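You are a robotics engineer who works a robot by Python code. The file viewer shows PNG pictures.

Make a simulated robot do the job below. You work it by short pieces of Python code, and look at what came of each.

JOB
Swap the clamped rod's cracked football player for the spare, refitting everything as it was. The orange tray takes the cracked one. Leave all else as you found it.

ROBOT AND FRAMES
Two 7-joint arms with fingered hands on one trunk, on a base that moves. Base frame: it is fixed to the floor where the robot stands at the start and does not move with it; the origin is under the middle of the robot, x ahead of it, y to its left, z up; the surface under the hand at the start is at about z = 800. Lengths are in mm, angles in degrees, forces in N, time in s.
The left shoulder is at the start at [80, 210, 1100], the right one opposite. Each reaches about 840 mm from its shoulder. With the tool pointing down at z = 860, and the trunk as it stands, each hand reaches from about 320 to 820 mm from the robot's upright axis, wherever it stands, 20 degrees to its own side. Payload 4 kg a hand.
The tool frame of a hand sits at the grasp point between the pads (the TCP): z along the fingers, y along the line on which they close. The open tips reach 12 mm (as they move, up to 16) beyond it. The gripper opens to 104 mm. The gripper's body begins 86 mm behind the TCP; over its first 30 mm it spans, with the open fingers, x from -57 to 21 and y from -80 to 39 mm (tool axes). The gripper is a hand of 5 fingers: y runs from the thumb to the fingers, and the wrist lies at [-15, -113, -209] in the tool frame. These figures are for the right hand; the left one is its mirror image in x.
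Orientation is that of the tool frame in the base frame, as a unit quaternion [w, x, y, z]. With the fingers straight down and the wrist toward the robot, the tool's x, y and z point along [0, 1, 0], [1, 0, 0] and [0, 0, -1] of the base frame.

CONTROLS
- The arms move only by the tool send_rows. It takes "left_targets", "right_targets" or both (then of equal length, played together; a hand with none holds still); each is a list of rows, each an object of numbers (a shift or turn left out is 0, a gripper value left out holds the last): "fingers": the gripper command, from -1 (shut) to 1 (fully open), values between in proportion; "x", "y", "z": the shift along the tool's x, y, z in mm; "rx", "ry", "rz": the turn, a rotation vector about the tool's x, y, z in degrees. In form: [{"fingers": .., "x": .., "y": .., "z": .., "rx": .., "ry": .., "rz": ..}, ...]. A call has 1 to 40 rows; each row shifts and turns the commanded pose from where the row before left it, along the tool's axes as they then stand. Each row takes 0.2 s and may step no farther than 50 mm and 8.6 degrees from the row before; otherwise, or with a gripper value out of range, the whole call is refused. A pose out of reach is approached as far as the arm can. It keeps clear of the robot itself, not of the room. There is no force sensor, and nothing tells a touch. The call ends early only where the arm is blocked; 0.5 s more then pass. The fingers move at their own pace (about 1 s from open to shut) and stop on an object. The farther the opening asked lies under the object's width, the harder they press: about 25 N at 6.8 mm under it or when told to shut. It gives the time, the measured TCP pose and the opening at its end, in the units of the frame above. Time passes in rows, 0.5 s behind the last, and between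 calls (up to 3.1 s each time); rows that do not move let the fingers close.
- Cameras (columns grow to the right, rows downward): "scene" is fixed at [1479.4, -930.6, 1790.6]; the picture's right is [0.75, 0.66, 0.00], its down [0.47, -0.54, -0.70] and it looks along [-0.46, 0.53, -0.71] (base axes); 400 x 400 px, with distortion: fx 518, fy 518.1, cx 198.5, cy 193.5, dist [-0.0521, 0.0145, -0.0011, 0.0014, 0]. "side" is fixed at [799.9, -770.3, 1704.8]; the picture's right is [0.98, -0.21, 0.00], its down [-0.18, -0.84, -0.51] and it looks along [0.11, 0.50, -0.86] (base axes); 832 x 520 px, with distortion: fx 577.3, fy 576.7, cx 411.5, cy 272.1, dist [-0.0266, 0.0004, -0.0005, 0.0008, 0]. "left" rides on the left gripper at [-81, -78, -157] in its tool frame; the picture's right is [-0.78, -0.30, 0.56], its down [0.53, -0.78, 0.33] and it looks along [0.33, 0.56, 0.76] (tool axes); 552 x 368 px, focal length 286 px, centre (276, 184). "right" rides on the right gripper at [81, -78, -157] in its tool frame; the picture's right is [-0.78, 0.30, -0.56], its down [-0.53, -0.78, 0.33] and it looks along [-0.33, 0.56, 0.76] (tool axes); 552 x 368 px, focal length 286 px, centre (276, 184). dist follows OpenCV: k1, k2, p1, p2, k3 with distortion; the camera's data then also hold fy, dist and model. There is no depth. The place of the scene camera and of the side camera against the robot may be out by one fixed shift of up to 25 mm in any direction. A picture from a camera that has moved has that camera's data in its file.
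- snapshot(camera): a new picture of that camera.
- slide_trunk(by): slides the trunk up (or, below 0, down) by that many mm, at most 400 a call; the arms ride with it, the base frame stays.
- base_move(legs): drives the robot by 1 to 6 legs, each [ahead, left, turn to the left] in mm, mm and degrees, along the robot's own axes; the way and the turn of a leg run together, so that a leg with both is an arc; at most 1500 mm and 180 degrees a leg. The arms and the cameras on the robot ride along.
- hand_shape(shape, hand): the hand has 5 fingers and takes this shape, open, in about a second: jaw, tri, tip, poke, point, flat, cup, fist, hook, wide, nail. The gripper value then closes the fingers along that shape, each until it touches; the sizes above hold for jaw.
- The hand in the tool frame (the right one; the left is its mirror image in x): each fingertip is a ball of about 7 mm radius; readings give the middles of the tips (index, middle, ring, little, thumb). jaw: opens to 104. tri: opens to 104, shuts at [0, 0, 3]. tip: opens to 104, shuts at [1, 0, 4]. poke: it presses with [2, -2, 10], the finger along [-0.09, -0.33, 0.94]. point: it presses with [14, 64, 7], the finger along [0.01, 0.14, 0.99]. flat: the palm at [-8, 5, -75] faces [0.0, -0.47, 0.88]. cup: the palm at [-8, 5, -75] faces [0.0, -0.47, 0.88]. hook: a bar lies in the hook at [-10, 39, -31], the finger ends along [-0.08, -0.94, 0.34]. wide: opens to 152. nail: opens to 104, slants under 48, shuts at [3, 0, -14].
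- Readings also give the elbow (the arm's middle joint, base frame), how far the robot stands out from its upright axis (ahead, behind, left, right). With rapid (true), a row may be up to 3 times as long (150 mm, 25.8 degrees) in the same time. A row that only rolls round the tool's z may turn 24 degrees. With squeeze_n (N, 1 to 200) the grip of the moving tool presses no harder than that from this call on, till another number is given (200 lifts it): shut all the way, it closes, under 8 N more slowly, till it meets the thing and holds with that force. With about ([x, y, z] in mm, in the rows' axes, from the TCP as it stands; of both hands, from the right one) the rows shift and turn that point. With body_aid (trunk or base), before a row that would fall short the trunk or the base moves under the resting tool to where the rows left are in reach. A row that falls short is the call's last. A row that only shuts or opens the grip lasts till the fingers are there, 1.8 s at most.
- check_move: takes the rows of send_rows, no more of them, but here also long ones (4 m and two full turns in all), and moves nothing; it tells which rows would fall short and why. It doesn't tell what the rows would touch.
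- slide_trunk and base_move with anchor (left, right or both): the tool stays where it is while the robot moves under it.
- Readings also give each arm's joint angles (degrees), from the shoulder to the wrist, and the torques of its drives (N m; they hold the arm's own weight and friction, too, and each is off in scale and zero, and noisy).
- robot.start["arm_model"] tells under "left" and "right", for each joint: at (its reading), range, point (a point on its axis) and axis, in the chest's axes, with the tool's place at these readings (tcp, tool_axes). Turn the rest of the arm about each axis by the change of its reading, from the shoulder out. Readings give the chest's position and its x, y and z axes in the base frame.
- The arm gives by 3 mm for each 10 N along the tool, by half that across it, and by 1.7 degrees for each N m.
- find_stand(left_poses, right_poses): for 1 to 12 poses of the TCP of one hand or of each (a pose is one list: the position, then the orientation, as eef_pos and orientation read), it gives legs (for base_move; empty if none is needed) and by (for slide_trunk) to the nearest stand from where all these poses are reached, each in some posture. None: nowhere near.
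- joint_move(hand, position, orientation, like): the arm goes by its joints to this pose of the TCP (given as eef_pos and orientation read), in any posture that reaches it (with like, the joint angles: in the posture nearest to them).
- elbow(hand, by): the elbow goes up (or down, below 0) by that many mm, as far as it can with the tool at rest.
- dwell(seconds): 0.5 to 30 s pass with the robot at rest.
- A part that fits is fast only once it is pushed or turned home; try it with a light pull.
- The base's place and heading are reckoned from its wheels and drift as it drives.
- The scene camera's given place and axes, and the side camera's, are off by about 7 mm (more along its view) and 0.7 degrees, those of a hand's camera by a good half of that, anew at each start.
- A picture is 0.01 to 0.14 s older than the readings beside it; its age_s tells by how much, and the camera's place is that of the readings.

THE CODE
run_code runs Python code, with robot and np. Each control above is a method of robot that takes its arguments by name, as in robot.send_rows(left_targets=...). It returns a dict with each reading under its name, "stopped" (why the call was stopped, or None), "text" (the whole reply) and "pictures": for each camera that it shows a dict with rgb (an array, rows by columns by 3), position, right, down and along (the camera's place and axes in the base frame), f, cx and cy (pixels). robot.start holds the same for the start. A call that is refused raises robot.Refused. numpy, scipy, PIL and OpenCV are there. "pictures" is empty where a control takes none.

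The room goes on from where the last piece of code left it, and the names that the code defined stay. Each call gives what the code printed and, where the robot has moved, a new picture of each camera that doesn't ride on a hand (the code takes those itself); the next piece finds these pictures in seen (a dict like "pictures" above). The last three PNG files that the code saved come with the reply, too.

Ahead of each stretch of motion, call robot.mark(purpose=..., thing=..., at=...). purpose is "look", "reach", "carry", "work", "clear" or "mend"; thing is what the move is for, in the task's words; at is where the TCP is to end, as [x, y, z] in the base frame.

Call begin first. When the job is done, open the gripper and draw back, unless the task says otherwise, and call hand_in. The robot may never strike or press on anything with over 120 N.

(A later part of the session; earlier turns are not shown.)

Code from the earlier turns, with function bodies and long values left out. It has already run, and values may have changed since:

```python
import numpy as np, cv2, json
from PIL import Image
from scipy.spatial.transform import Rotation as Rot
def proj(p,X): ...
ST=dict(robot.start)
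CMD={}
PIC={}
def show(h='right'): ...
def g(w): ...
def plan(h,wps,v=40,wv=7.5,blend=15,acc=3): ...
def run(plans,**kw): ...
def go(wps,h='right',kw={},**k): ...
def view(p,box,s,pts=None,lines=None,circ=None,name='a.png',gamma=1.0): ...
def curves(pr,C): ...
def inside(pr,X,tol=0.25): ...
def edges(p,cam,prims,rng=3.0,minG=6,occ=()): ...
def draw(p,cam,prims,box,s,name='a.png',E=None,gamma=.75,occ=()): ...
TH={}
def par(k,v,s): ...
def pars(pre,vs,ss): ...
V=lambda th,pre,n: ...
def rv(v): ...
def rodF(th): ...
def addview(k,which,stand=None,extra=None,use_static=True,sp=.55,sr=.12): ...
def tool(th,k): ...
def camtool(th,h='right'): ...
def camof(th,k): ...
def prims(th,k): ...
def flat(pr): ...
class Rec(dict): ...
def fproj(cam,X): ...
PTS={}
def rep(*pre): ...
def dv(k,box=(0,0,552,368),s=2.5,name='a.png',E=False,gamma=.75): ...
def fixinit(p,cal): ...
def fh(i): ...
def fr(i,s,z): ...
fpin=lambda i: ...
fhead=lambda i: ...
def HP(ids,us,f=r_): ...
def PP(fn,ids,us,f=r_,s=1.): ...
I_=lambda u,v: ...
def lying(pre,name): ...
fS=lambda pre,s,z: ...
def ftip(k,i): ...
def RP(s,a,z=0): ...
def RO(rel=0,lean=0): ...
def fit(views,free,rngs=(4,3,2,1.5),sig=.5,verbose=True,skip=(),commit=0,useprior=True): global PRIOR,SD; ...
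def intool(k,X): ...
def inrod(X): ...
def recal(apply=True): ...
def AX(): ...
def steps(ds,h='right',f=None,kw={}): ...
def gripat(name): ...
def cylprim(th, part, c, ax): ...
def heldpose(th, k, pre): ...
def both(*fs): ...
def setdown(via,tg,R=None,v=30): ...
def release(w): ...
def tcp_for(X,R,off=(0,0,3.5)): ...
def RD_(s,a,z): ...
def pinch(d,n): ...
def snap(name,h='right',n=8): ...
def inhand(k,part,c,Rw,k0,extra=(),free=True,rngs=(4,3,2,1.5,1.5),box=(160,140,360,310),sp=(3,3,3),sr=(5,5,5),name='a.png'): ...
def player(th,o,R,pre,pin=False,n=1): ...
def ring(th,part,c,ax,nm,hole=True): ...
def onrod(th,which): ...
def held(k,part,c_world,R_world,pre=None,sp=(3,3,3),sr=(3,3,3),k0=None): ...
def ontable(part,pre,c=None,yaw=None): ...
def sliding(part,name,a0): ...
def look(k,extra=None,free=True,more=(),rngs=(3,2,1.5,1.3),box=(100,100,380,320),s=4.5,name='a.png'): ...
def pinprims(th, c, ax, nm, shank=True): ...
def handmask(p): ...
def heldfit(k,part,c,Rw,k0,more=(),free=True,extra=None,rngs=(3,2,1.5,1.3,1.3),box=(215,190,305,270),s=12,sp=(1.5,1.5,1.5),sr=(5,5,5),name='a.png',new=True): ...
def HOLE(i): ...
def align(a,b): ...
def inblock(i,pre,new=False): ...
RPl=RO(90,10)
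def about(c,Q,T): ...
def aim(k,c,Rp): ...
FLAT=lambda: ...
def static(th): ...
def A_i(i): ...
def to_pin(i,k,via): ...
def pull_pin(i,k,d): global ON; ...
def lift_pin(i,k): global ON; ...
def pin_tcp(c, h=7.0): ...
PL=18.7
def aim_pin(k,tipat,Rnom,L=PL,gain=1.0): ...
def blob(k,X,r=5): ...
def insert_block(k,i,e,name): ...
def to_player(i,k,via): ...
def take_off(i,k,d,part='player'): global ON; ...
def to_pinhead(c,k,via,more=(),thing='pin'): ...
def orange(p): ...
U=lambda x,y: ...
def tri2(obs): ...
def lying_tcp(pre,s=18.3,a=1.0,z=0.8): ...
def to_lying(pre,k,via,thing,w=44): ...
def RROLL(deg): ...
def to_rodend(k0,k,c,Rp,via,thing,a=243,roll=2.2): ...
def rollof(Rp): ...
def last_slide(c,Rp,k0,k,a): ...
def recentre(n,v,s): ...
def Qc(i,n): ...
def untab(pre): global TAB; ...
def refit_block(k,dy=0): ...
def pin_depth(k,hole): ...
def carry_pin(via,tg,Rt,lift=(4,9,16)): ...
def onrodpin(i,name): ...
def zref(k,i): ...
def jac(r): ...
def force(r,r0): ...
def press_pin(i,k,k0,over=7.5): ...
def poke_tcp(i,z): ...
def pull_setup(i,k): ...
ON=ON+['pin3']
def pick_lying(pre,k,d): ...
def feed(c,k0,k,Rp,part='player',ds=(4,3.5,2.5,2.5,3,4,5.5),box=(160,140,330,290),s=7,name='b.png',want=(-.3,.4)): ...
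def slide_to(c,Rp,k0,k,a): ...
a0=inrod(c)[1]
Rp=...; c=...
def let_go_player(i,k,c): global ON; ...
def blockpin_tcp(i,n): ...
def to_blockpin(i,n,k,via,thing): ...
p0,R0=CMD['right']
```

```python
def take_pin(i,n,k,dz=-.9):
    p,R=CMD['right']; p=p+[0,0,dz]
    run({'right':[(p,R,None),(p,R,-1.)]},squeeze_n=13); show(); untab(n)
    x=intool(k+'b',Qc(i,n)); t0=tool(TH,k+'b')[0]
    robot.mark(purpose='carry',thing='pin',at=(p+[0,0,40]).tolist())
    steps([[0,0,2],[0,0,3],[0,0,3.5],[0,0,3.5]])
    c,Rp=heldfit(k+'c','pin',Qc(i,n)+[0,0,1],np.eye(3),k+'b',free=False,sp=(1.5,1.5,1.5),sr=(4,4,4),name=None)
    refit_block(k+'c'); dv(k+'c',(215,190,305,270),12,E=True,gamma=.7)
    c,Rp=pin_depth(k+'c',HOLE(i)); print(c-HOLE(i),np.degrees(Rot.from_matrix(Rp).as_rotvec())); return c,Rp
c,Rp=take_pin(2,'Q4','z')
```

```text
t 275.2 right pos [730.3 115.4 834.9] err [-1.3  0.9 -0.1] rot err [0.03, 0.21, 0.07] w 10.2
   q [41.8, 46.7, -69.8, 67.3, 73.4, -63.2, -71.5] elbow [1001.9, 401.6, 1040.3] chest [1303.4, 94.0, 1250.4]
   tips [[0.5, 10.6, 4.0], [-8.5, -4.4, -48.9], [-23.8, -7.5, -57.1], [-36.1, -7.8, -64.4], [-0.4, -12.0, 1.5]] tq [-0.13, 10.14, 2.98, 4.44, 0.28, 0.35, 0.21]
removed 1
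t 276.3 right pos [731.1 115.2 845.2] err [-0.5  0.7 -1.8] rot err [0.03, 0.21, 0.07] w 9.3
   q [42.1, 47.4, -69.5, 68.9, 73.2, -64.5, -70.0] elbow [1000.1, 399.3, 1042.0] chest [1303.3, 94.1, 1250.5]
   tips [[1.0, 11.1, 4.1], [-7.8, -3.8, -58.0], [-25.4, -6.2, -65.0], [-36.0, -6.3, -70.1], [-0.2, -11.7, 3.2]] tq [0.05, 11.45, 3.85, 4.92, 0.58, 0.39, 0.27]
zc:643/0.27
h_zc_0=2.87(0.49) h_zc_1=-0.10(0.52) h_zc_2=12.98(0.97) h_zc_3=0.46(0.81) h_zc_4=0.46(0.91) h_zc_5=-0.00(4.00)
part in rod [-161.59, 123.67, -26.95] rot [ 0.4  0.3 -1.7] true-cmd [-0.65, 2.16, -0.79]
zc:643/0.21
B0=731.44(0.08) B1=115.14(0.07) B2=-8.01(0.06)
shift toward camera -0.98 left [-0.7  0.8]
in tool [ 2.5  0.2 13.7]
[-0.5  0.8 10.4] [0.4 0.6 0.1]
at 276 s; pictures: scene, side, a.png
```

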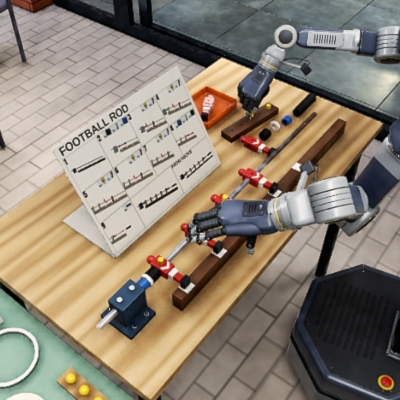

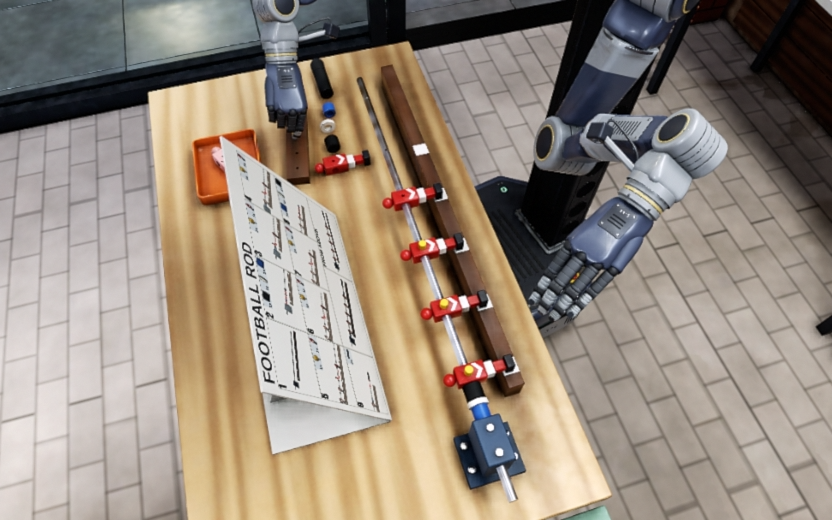

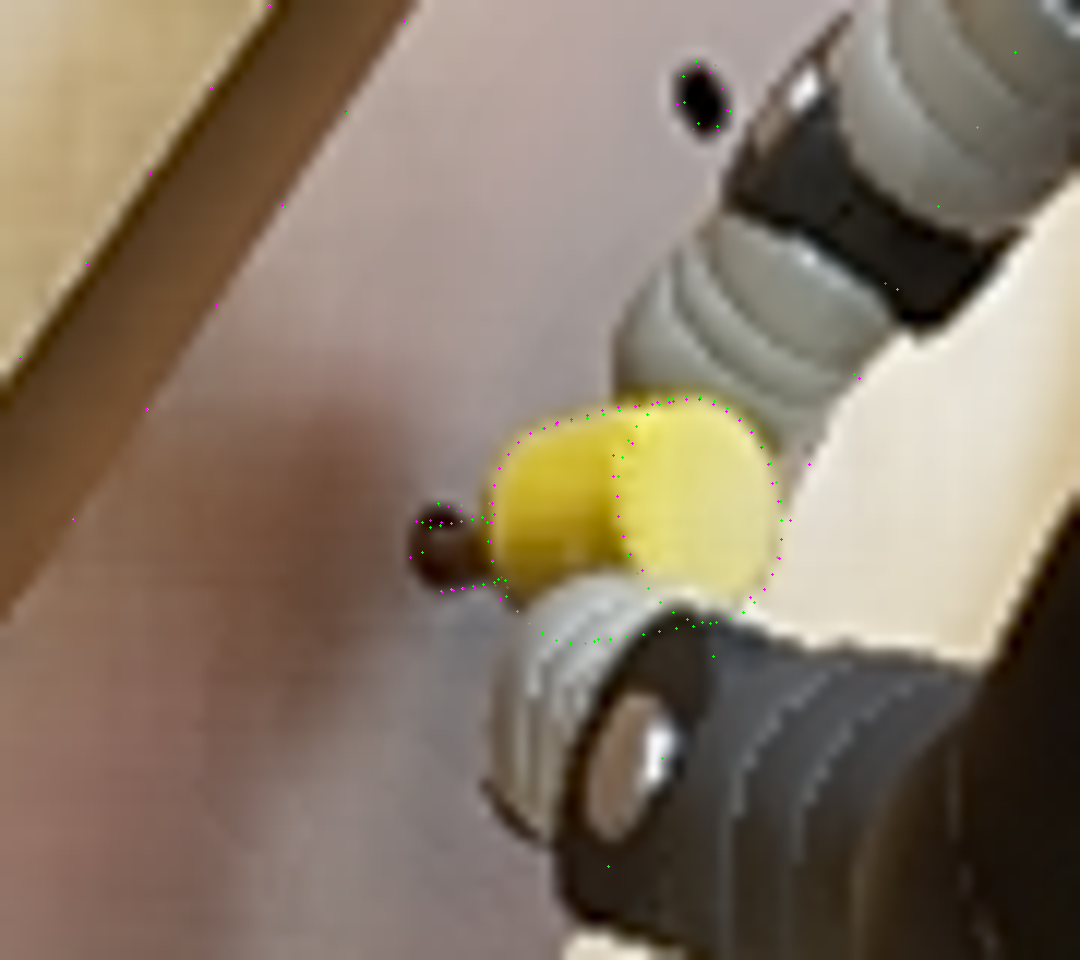

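```python
for i,v in enumerate((2.7,0.05,13.3)): TH['h_zc_%d'%i]=v
c,Rp=heldpose(TH,'zc','h_zc_')
def pin_over(i,k0,k,c,Rp,via):
    H=RP(0,A_i(i)+.5*(TH['da%d'%i]+TH['ha%d'%i]),12.8)
    tg,Rt=aim_pin(k0,H+[0,0,4.5],RPl,gain=1.0)
    robot.mark(purpose='carry',thing="player %d's pin"%i,at=tg.tolist())
    carry_pin(via,tg,Rt)
    c,Rp=heldfit(k,'pin',c,Rp,k0,sp=(.4,.4,.4),sr=(4,4,4),more=('da%d'%i,))
    tip=c-Rp[:,2]*PL; hb=blob(k,H,r=4); print('tip',inrod(tip),'hole',inrod(hb)); return c,Rp,tip,hb
p0=CMD['right'][0]
c,Rp,tip,hb=pin_over(4,'zc','zd',c,Rp,[(p0+[8,-8,42],None)])
```

```text
t 279.5 right pos [ 898.1 -123.6  907.5] err [-1.4 -1.1 -2. ] rot err [-0.03, 0.09, 0.02] w 9.3
   q [9.6, 48.9, -72.8, 86.5, 46.4, -61.7, -15.3] elbow [959.4, 283.7, 1046.6] chest [1303.1, 92.8, 1249.8]
   tips [[1.0, 11.1, 4.1], [-7.5, -1.9, -58.3], [-25.7, -5.5, -64.9], [-36.0, -6.3, -70.1], [-0.2, -11.7, 3.2]] tq [0.08, 9.95, 3.65, 5.32, -0.01, 0.98, 0.24]
zd:848/0.22
da4=-0.97(0.09) h_zd_0=2.75(0.19) h_zd_1=-0.20(0.19) h_zd_2=13.44(0.34) h_zd_3=0.79(0.86) h_zd_4=0.07(0.94) h_zd_5=0.00(4.00)
part in rod [-1.52, -120.03, 34.87] rot [ 0.8  0.3 -1.6] true-cmd [-1.49, 0.21, -0.99]
tip [  -1.6 -119.8   16.2] hole [   0.3 -120.8   12.8]
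at 280 s; pictures: scene, side, a.png
```

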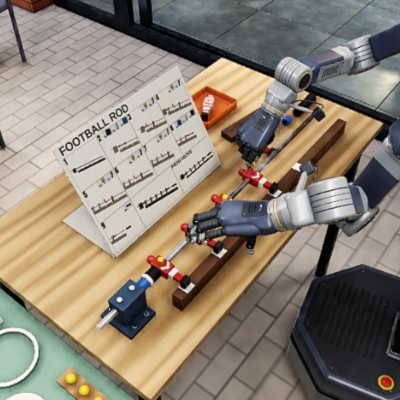

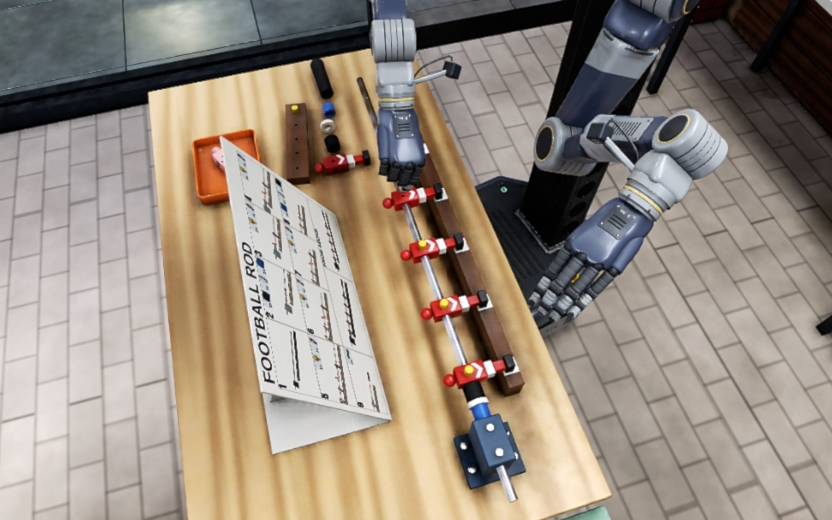

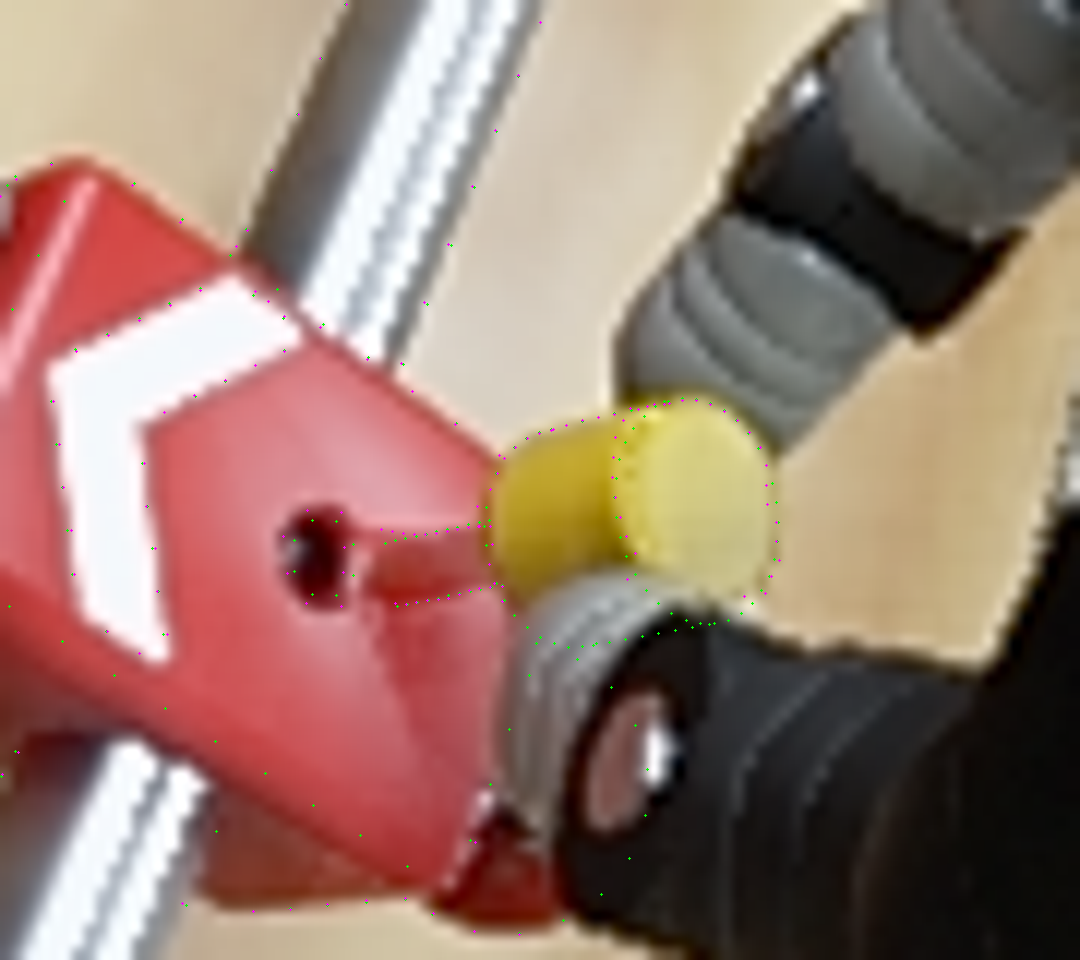

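```python
robot.mark(purpose='work',thing="player 4's pin: put it in and press it home",at=(CMD['right'][0]-[0,0,24]).tolist())
r_free=ST
steps([RD_(1.3,-.8,-.2),[0,0,-1.3],[0,0,-2],[0,0,-2.3],[0,0,-2.3],[0,0,-2],[0,0,-2.5],[0,0,-3]]); force(ST,r_free)
c,Rp=heldfit('ze','pin',c,Rp,'zd',sp=(.5,.5,.5),sr=(4,4,4),more=('da4',),free=False)
```

```text
t 281.6 right pos [ 898.6 -125.2  898.4] err [-2.3 -1.9  4.5] rot err [-0.73, 0.31, -0.04] w 10.0
   q [9.6, 47.5, -73.2, 85.7, 45.3, -59.9, -15.9] elbow [962.2, 283.4, 1044.0] chest [1304.4, 93.3, 1249.7]
   tips [[1.0, 11.1, 4.1], [-7.7, -1.7, -58.6], [-25.0, -3.8, -64.4], [-36.0, -6.3, -70.1], [-0.9, -10.0, 2.0]] tq [0.0, 5.36, 0.08, 1.97, 0.09, -0.78, 0.21]
force on hand (s,a,z) [-1.1 -1.1 12.4]
ze:818/0.21
da4=-0.77(0.10) h_ze_0=3.02(0.28) h_ze_1=0.95(0.28) h_ze_2=12.96(0.45) h_ze_3=4.07(1.81) h_ze_4=0.18(1.80) h_ze_5=-0.01(4.00)
part in rod [0.27, -123.25, 25.95] rot [ 4.3  0.6 -1.6] true-cmd [-1.3, -0.94, 5.25]
at 282 s; pictures: scene, side, a.png
```

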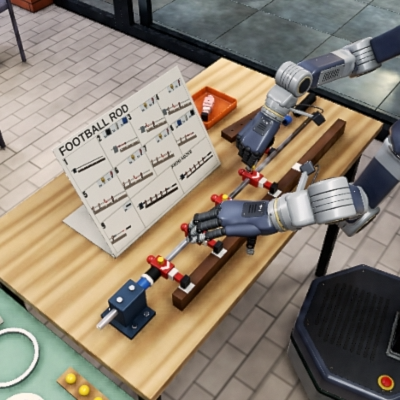

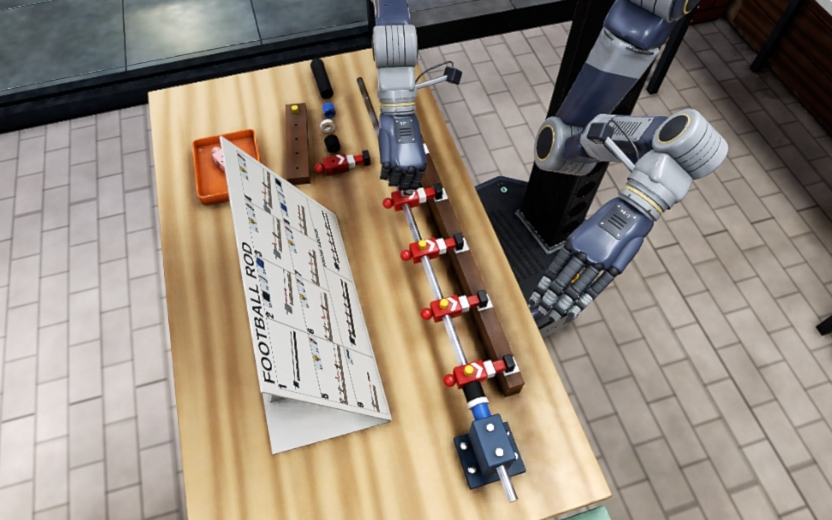

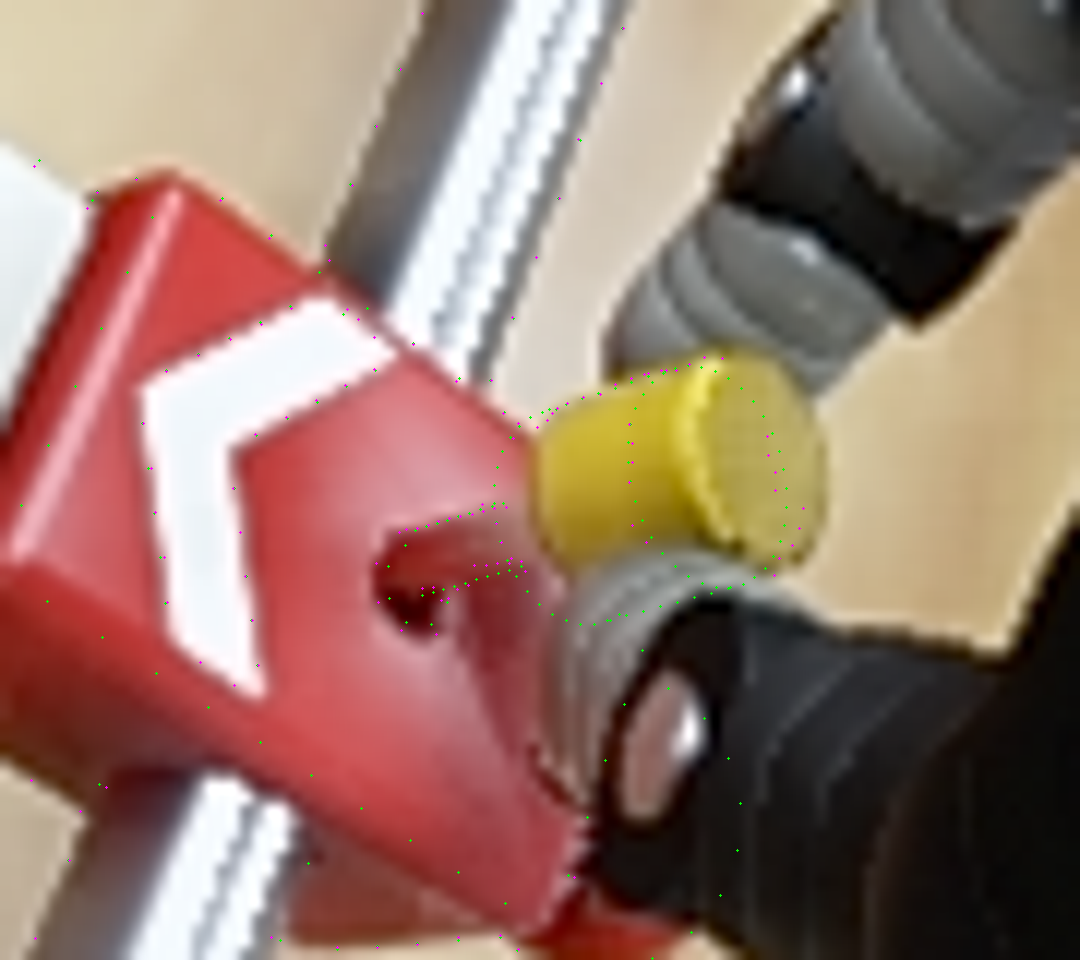

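```python
t,R=tool(TH,'ze'); 
c0=t+R@[2.5,1.0,8.0]
c,Rp=heldfit('ze','pin',c0,rv([4,0,0]),None,sp=(2,2,3),sr=(6,6,6),free=False,new=False,rngs=(5,4,3,2,1.5,1.3))
print('tip',inrod(c-Rp[:,2]*PL))
q=dict(camof(TH,'ze')); q['rgb']=PIC['ze']['rgb']; view(q,(235,222,275,254),26,name='b.png',gamma=.8)
q=dict(camof(TH,'zd')); q['rgb']=PIC['zd']['rgb']; view(q,(228,222,268,254),26,name='c.png',gamma=.8)
```

```text
ze:838/0.20
h_ze_0=3.49(0.60) h_ze_1=0.25(0.64) h_ze_2=7.99(1.13) h_ze_3=2.35(0.79) h_ze_4=-1.64(0.80) h_ze_5=0.00(6.00)
part in rod [1.62, -122.45, 30.74] rot [ 6.5 -1.6 -1.7] true-cmd [-1.3, -0.94, 5.25]
tip [   2.2 -120.4   12.2]
at 282 s; pictures: a.png, b.png, c.png
```

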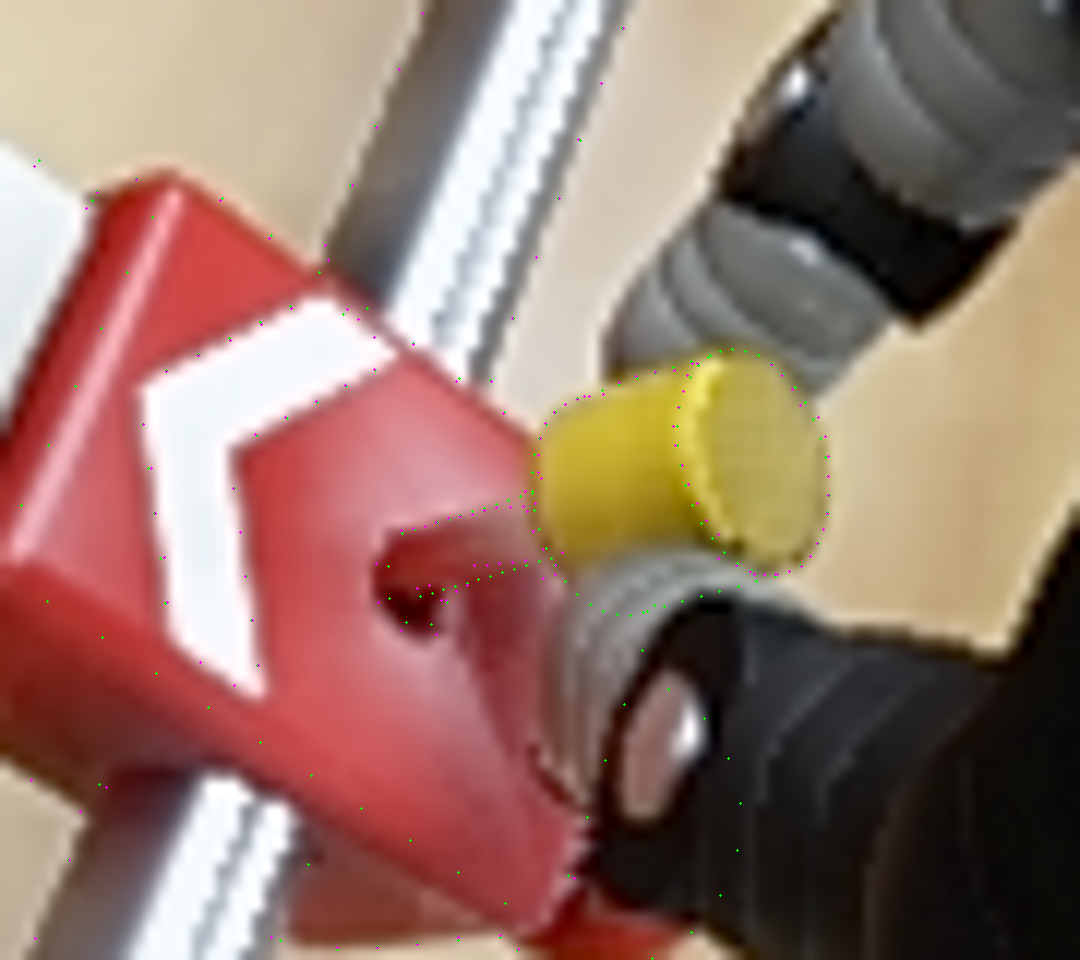

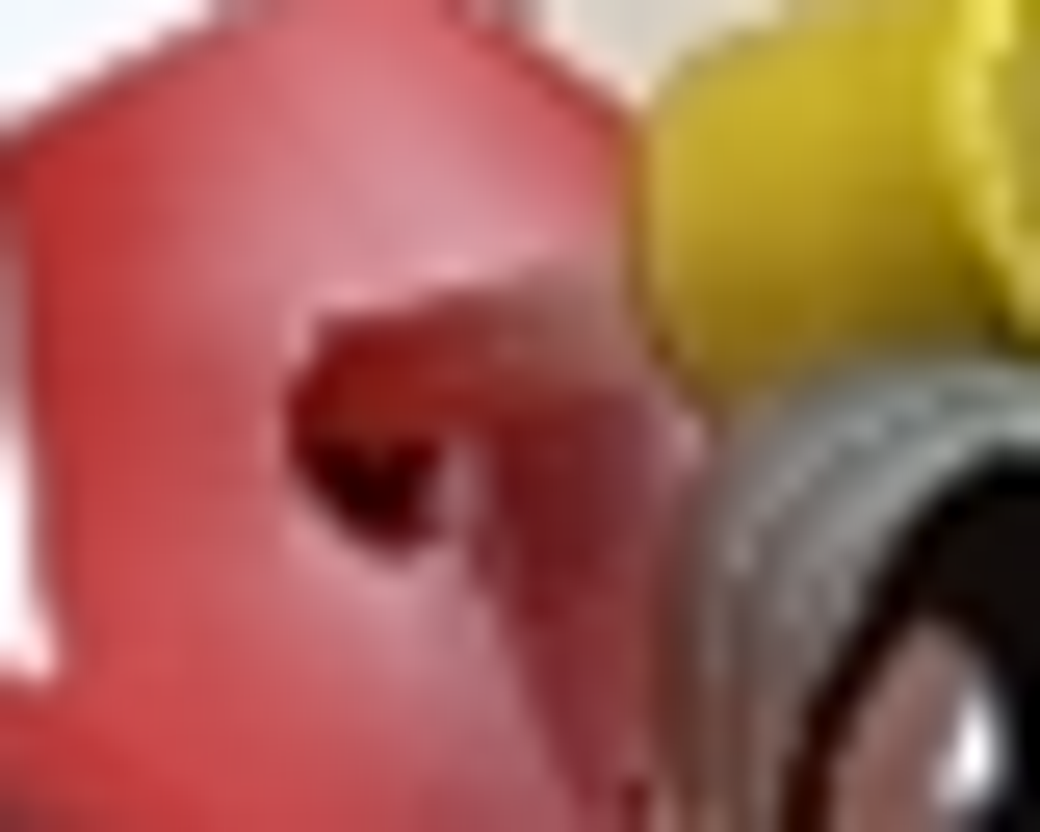

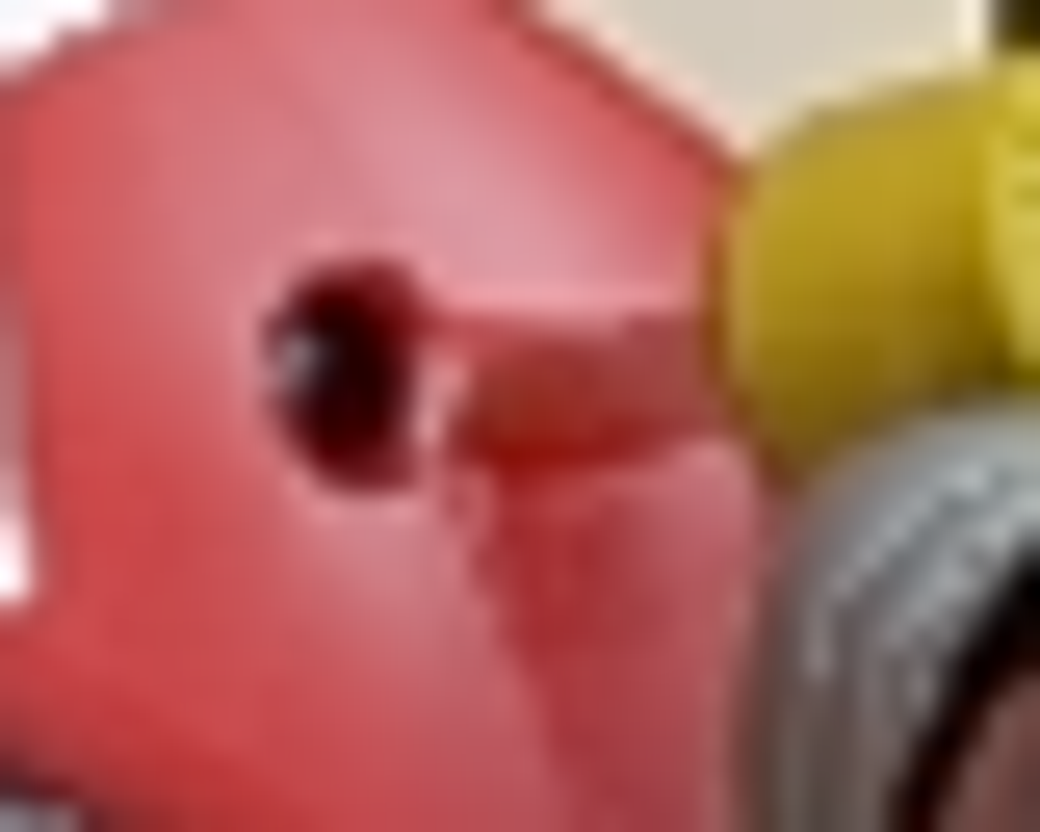

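```python
ims=[]
for k,H in(('td',None),('xh',RP(0,-240.08,12.8)),('zd',RP(0,-120.9,12.8)),('ze',RP(0,-120.8,12.8))):
    cc,RR=heldpose(TH,k,'h_%s_'%k); q=dict(camof(TH,k)); q['rgb']=PIC[k]['rgb']
    pts=[cc-RR[:,2]*PL,cc,cc+RR[:,2]*12.4]+([H] if H is not None else [])
    ims.append(view(q,(232,214,288,250),12,pts=np.array(pts),name=None,gamma=.8)); print(k,np.round(proj(q,np.array(pts)),1).tolist())
Image.fromarray(np.vstack([np.hstack(ims[:2]),np.hstack(ims[2:])])).save('a.png')
q=camof(TH,'ze'); X=RP(0,-120.8,12.8); print([np.round(proj(q,X+RD_(*e))[0]-proj(q,X)[0],2) for e in np.eye(3)], TH['pl'],TH['ps'],TH['phr'])
```

```text
td [[246.1, 238.8], [261.9, 234.8], [273.5, 231.8]]
xh [[243.5, 238.7], [259.7, 235.3], [271.6, 232.8], [239.0, 239.7]]
zd [[244.9, 237.8], [261.0, 234.5], [272.8, 232.0], [241.3, 236.0]]
ze [[246.3, 237.3], [264.4, 231.9], [277.5, 227.9], [249.1, 238.2]]
[array([-0.9, -0.7]), array([-0.4,  1.2]), array([ 0.8, -0.2])] 16.5 2.0047783518672175 2.5676230912799656
at 282 s; pictures: a.png
```

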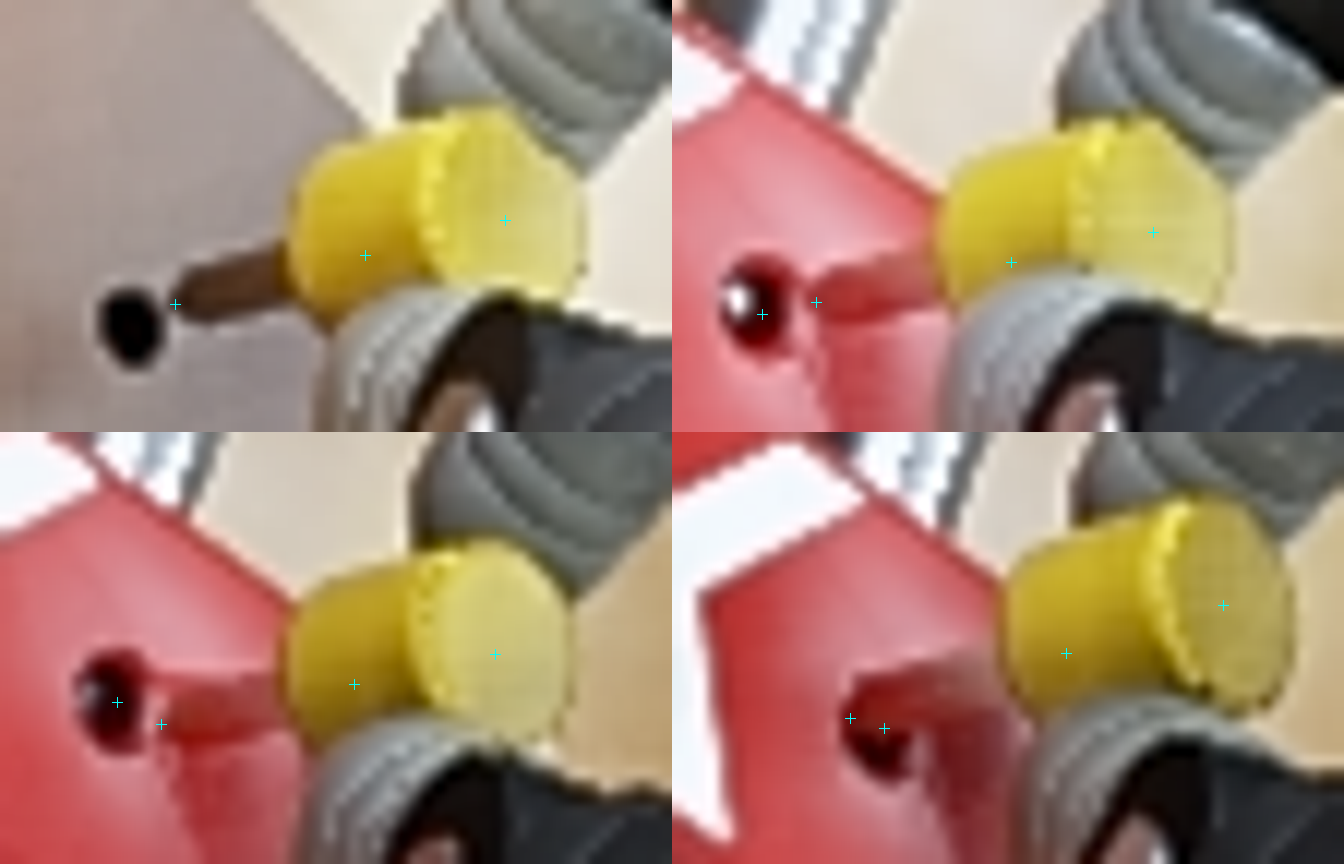

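```python
robot.mark(purpose='mend',thing="player 4's pin: ease it back and centre it",at=(CMD['right'][0]+[0,0,8]).tolist())
steps([[0,0,3],RD_(0,.3,3),RD_(0,.3,2.5)]); force(ST,r_free)
c,Rp=heldfit('zf','pin',c,Rp,'ze',sp=(1.5,1.5,2),sr=(5,5,5),more=('da4',),free=True,rngs=(4,3,2,1.5,1.3))
print('tip',inrod(c-Rp[:,2]*PL))
def tipview(k,H,name='b.png'):
    cc,RR=heldpose(TH,k,'h_%s_'%k); q=dict(camof(TH,k)); q['rgb']=PIC[k]['rgb']
    view(q,(230,212,290,252),18,pts=np.array([cc-RR[:,2]*PL,cc,cc+RR[:,2]*12.4,H]),name=name,gamma=.8)
tipview('zf',RP(0,-120+TH['da4'],12.8))
```

```text
t 283.0 right pos [ 899.  -124.1  901. ] err [-1.9 -1.4 -1.4] rot err [-0.14, 0.2, 0.14] w 9.9
   q [10.0, 48.4, -74.0, 86.3, 46.0, -60.4, -15.1] elbow [957.7, 289.2, 1045.1] chest [1304.6, 93.3, 1250.2]
   tips [[1.0, 11.1, 4.1], [-7.7, -1.7, -58.6], [-25.1, -4.2, -65.9], [-36.0, -6.3, -70.1], [2.4, -12.7, 2.3]] tq [-0.5, 10.51, 3.89, 4.87, 0.03, 0.73, 0.26]
force on hand (s,a,z) [-0.1 -0.7  0. ]
zf:835/0.22
da4=-0.78(0.09) h_zf_0=5.11(0.54) h_zf_1=-0.15(0.58) h_zf_2=9.71(1.02) h_zf_3=-3.19(0.92) h_zf_4=2.73(0.91) h_zf_5=0.01(5.00)
part in rod [3.74, -119.97, 30.93] rot [ 3.8  1.  -1.5] true-cmd [-0.51, 0.51, -1.08]
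tip [   3.4 -118.7   12.3]
at 283 s; pictures: scene, side, a.png, b.png
```

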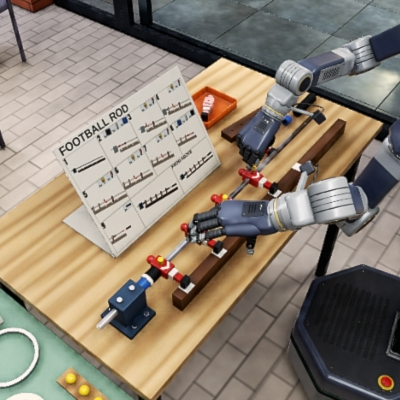

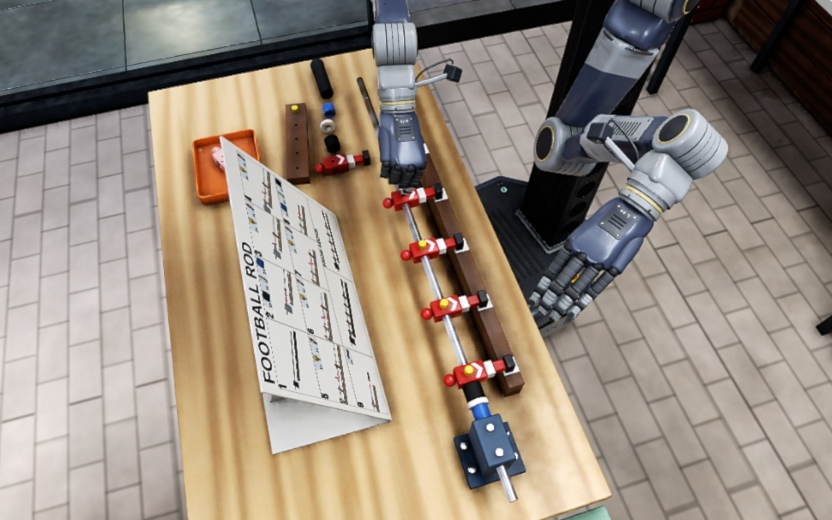

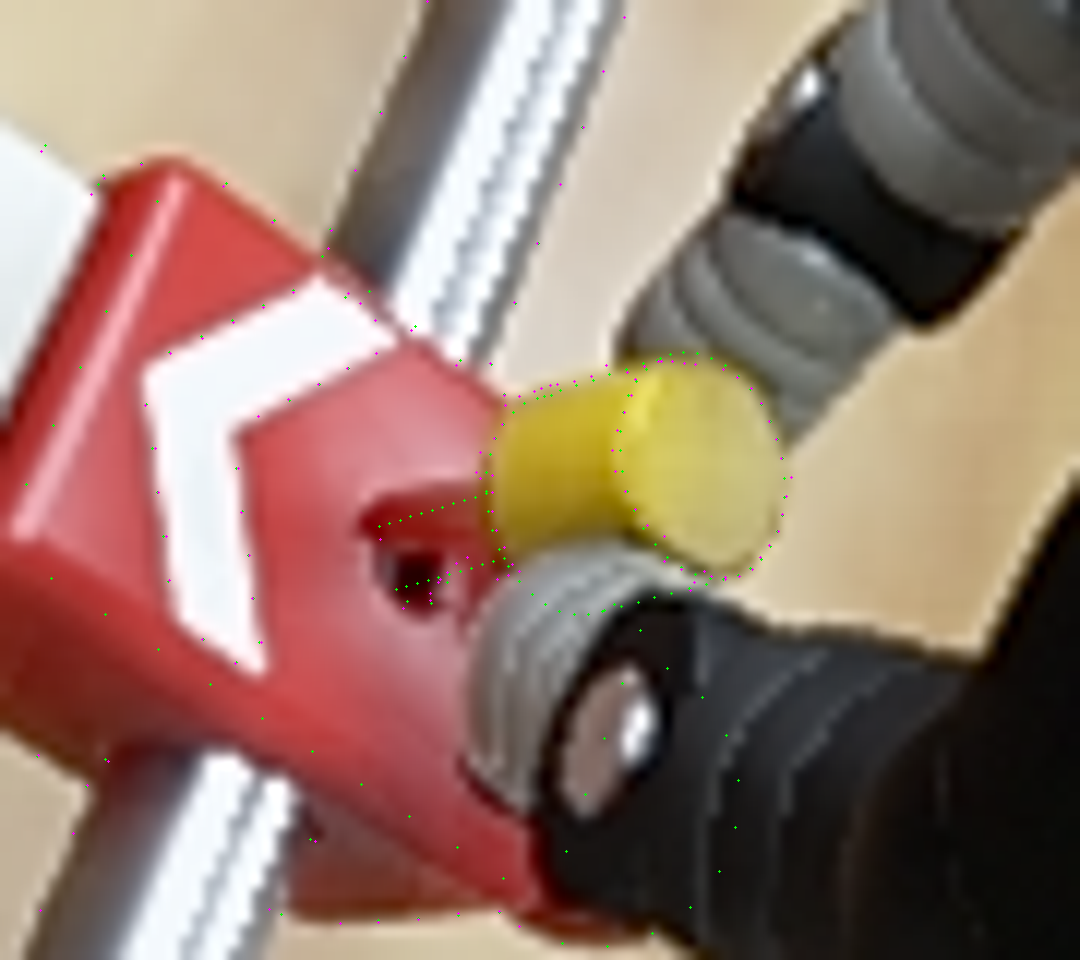

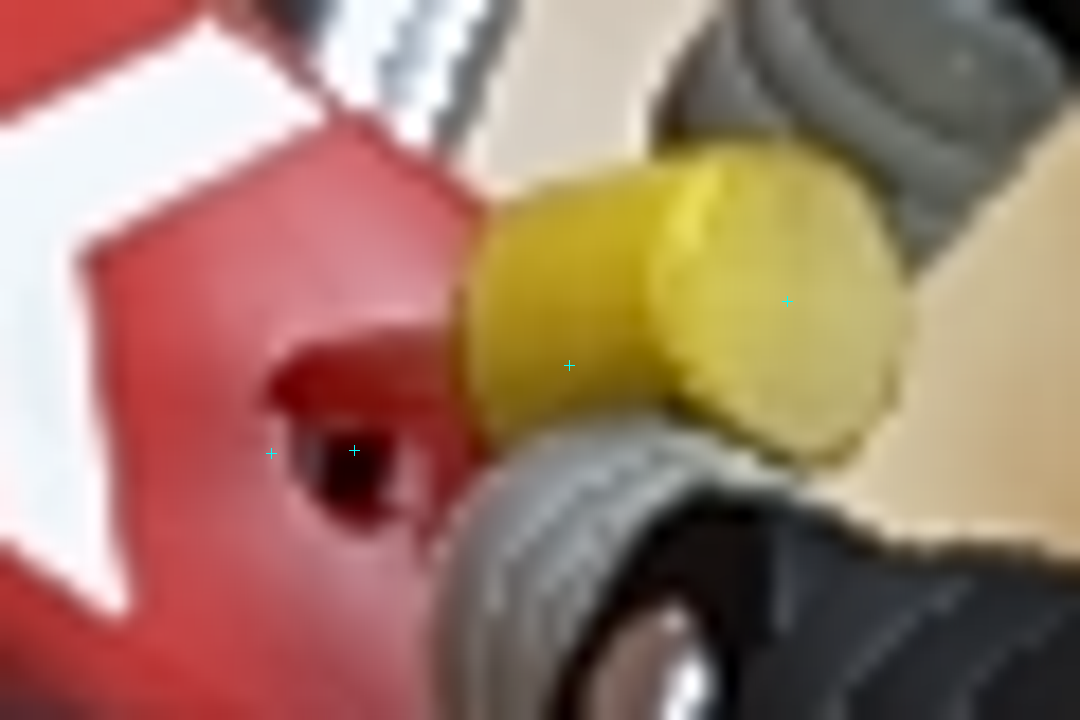

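```python
p=snap('Lz','left'); addview('Lz',ON,None,None,sp=1.5,sr=.3)
u=proj(camof(TH,'Lz'),RP(0,-120,20))[0]; print(u, camof(TH,'Lz')['position'])
view(p,(0,0,552,368),2.4,name='a.png',gamma=.8)
b=(int(u[0])-40,int(u[1])-35,int(u[0])+40,int(u[1])+35); view(p,b,13,name='b.png',gamma=.7)
```

```text
[1170.4   32.1] [1116.8 -319.4 1135.7]
at 283 s; pictures: a.png, b.png
```

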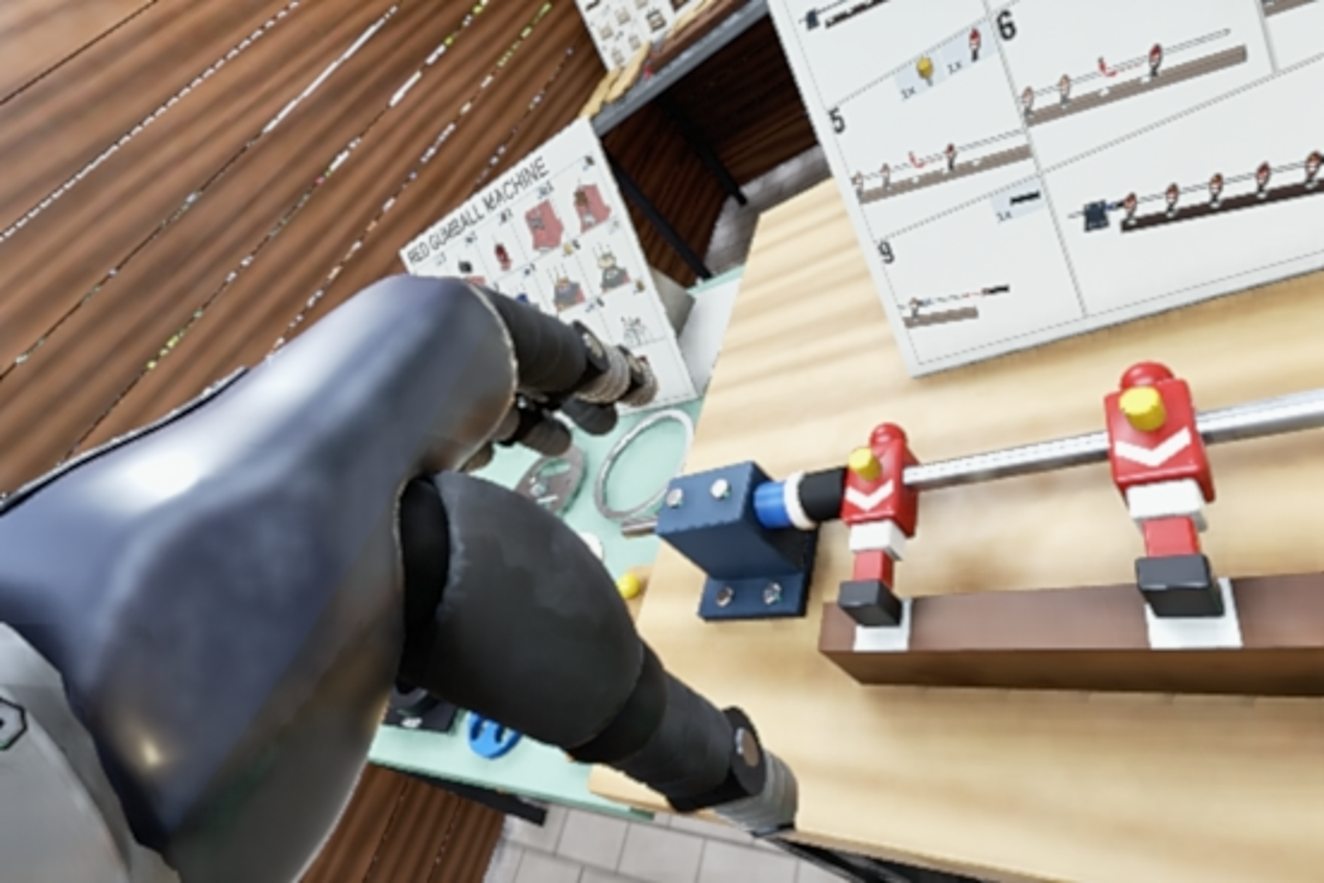

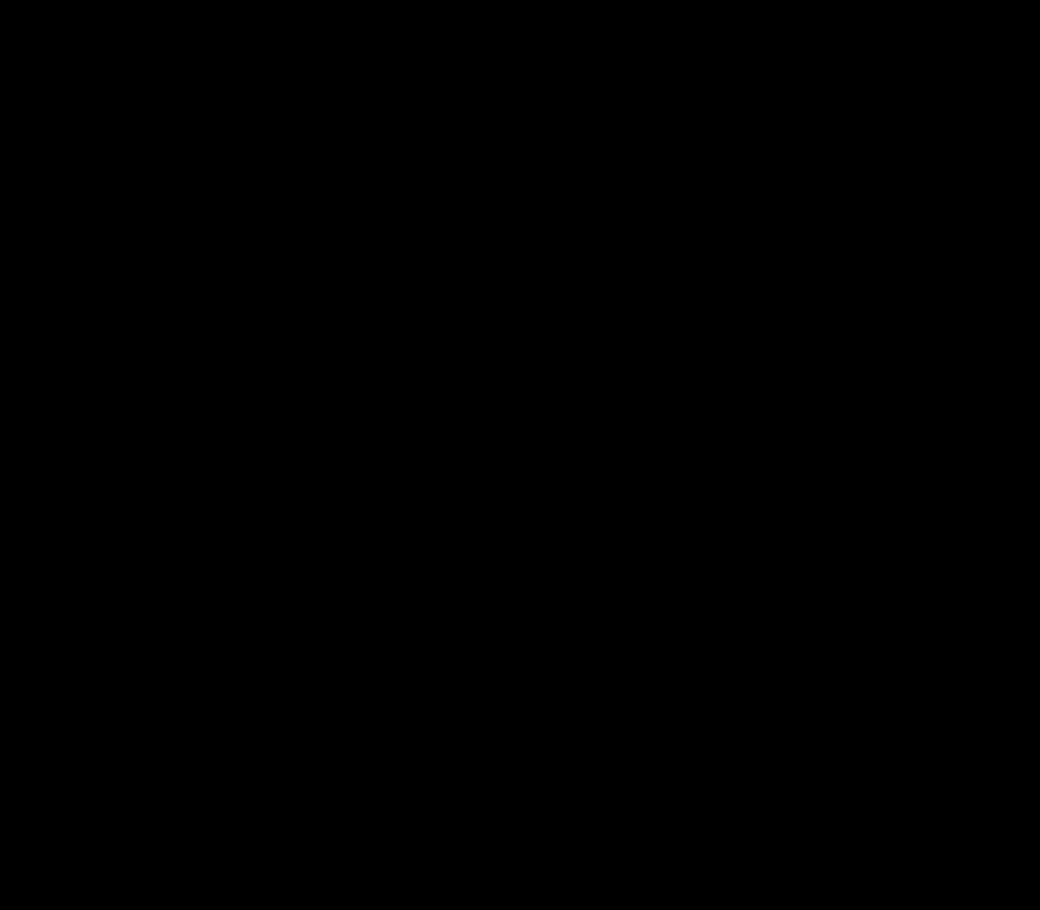

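```python
def tipof(th,k):
    cc,RR=heldpose(th,k,'h_%s_'%k); return cc-RR[:,2]*PL
PTS['zf']=[(lambda th:tipof(th,'zf'),np.array([244.2,233.5]),.15)]
t,R=tool(TH,'zf')
c,Rp=heldfit('zf','pin',t+R@[5.7,-.7,8.3],rv([-1.2,-3.4,0]),None,sp=(.6,.6,.8),sr=(4,4,4),free=True,new=False,rngs=(2,1.5,1.3,1.3))
print('tip',inrod(tipof(TH,'zf'))); tipview('zf',RP(0,-120+TH['da4'],12.8))
```

```text
zf:848/0.22
h_zf_0=6.46(0.25) h_zf_1=-0.81(0.28) h_zf_2=7.69(0.54) h_zf_3=-0.28(0.31) h_zf_4=2.28(0.33) h_zf_5=-0.00(4.00)
part in rod [5.42, -119.33, 32.64] rot [-1.5 -1.  -1.7] true-cmd [-0.52, 0.47, -1.11]
tip [   5.7 -119.8   13.9]
at 283 s; pictures: a.png, b.png
```

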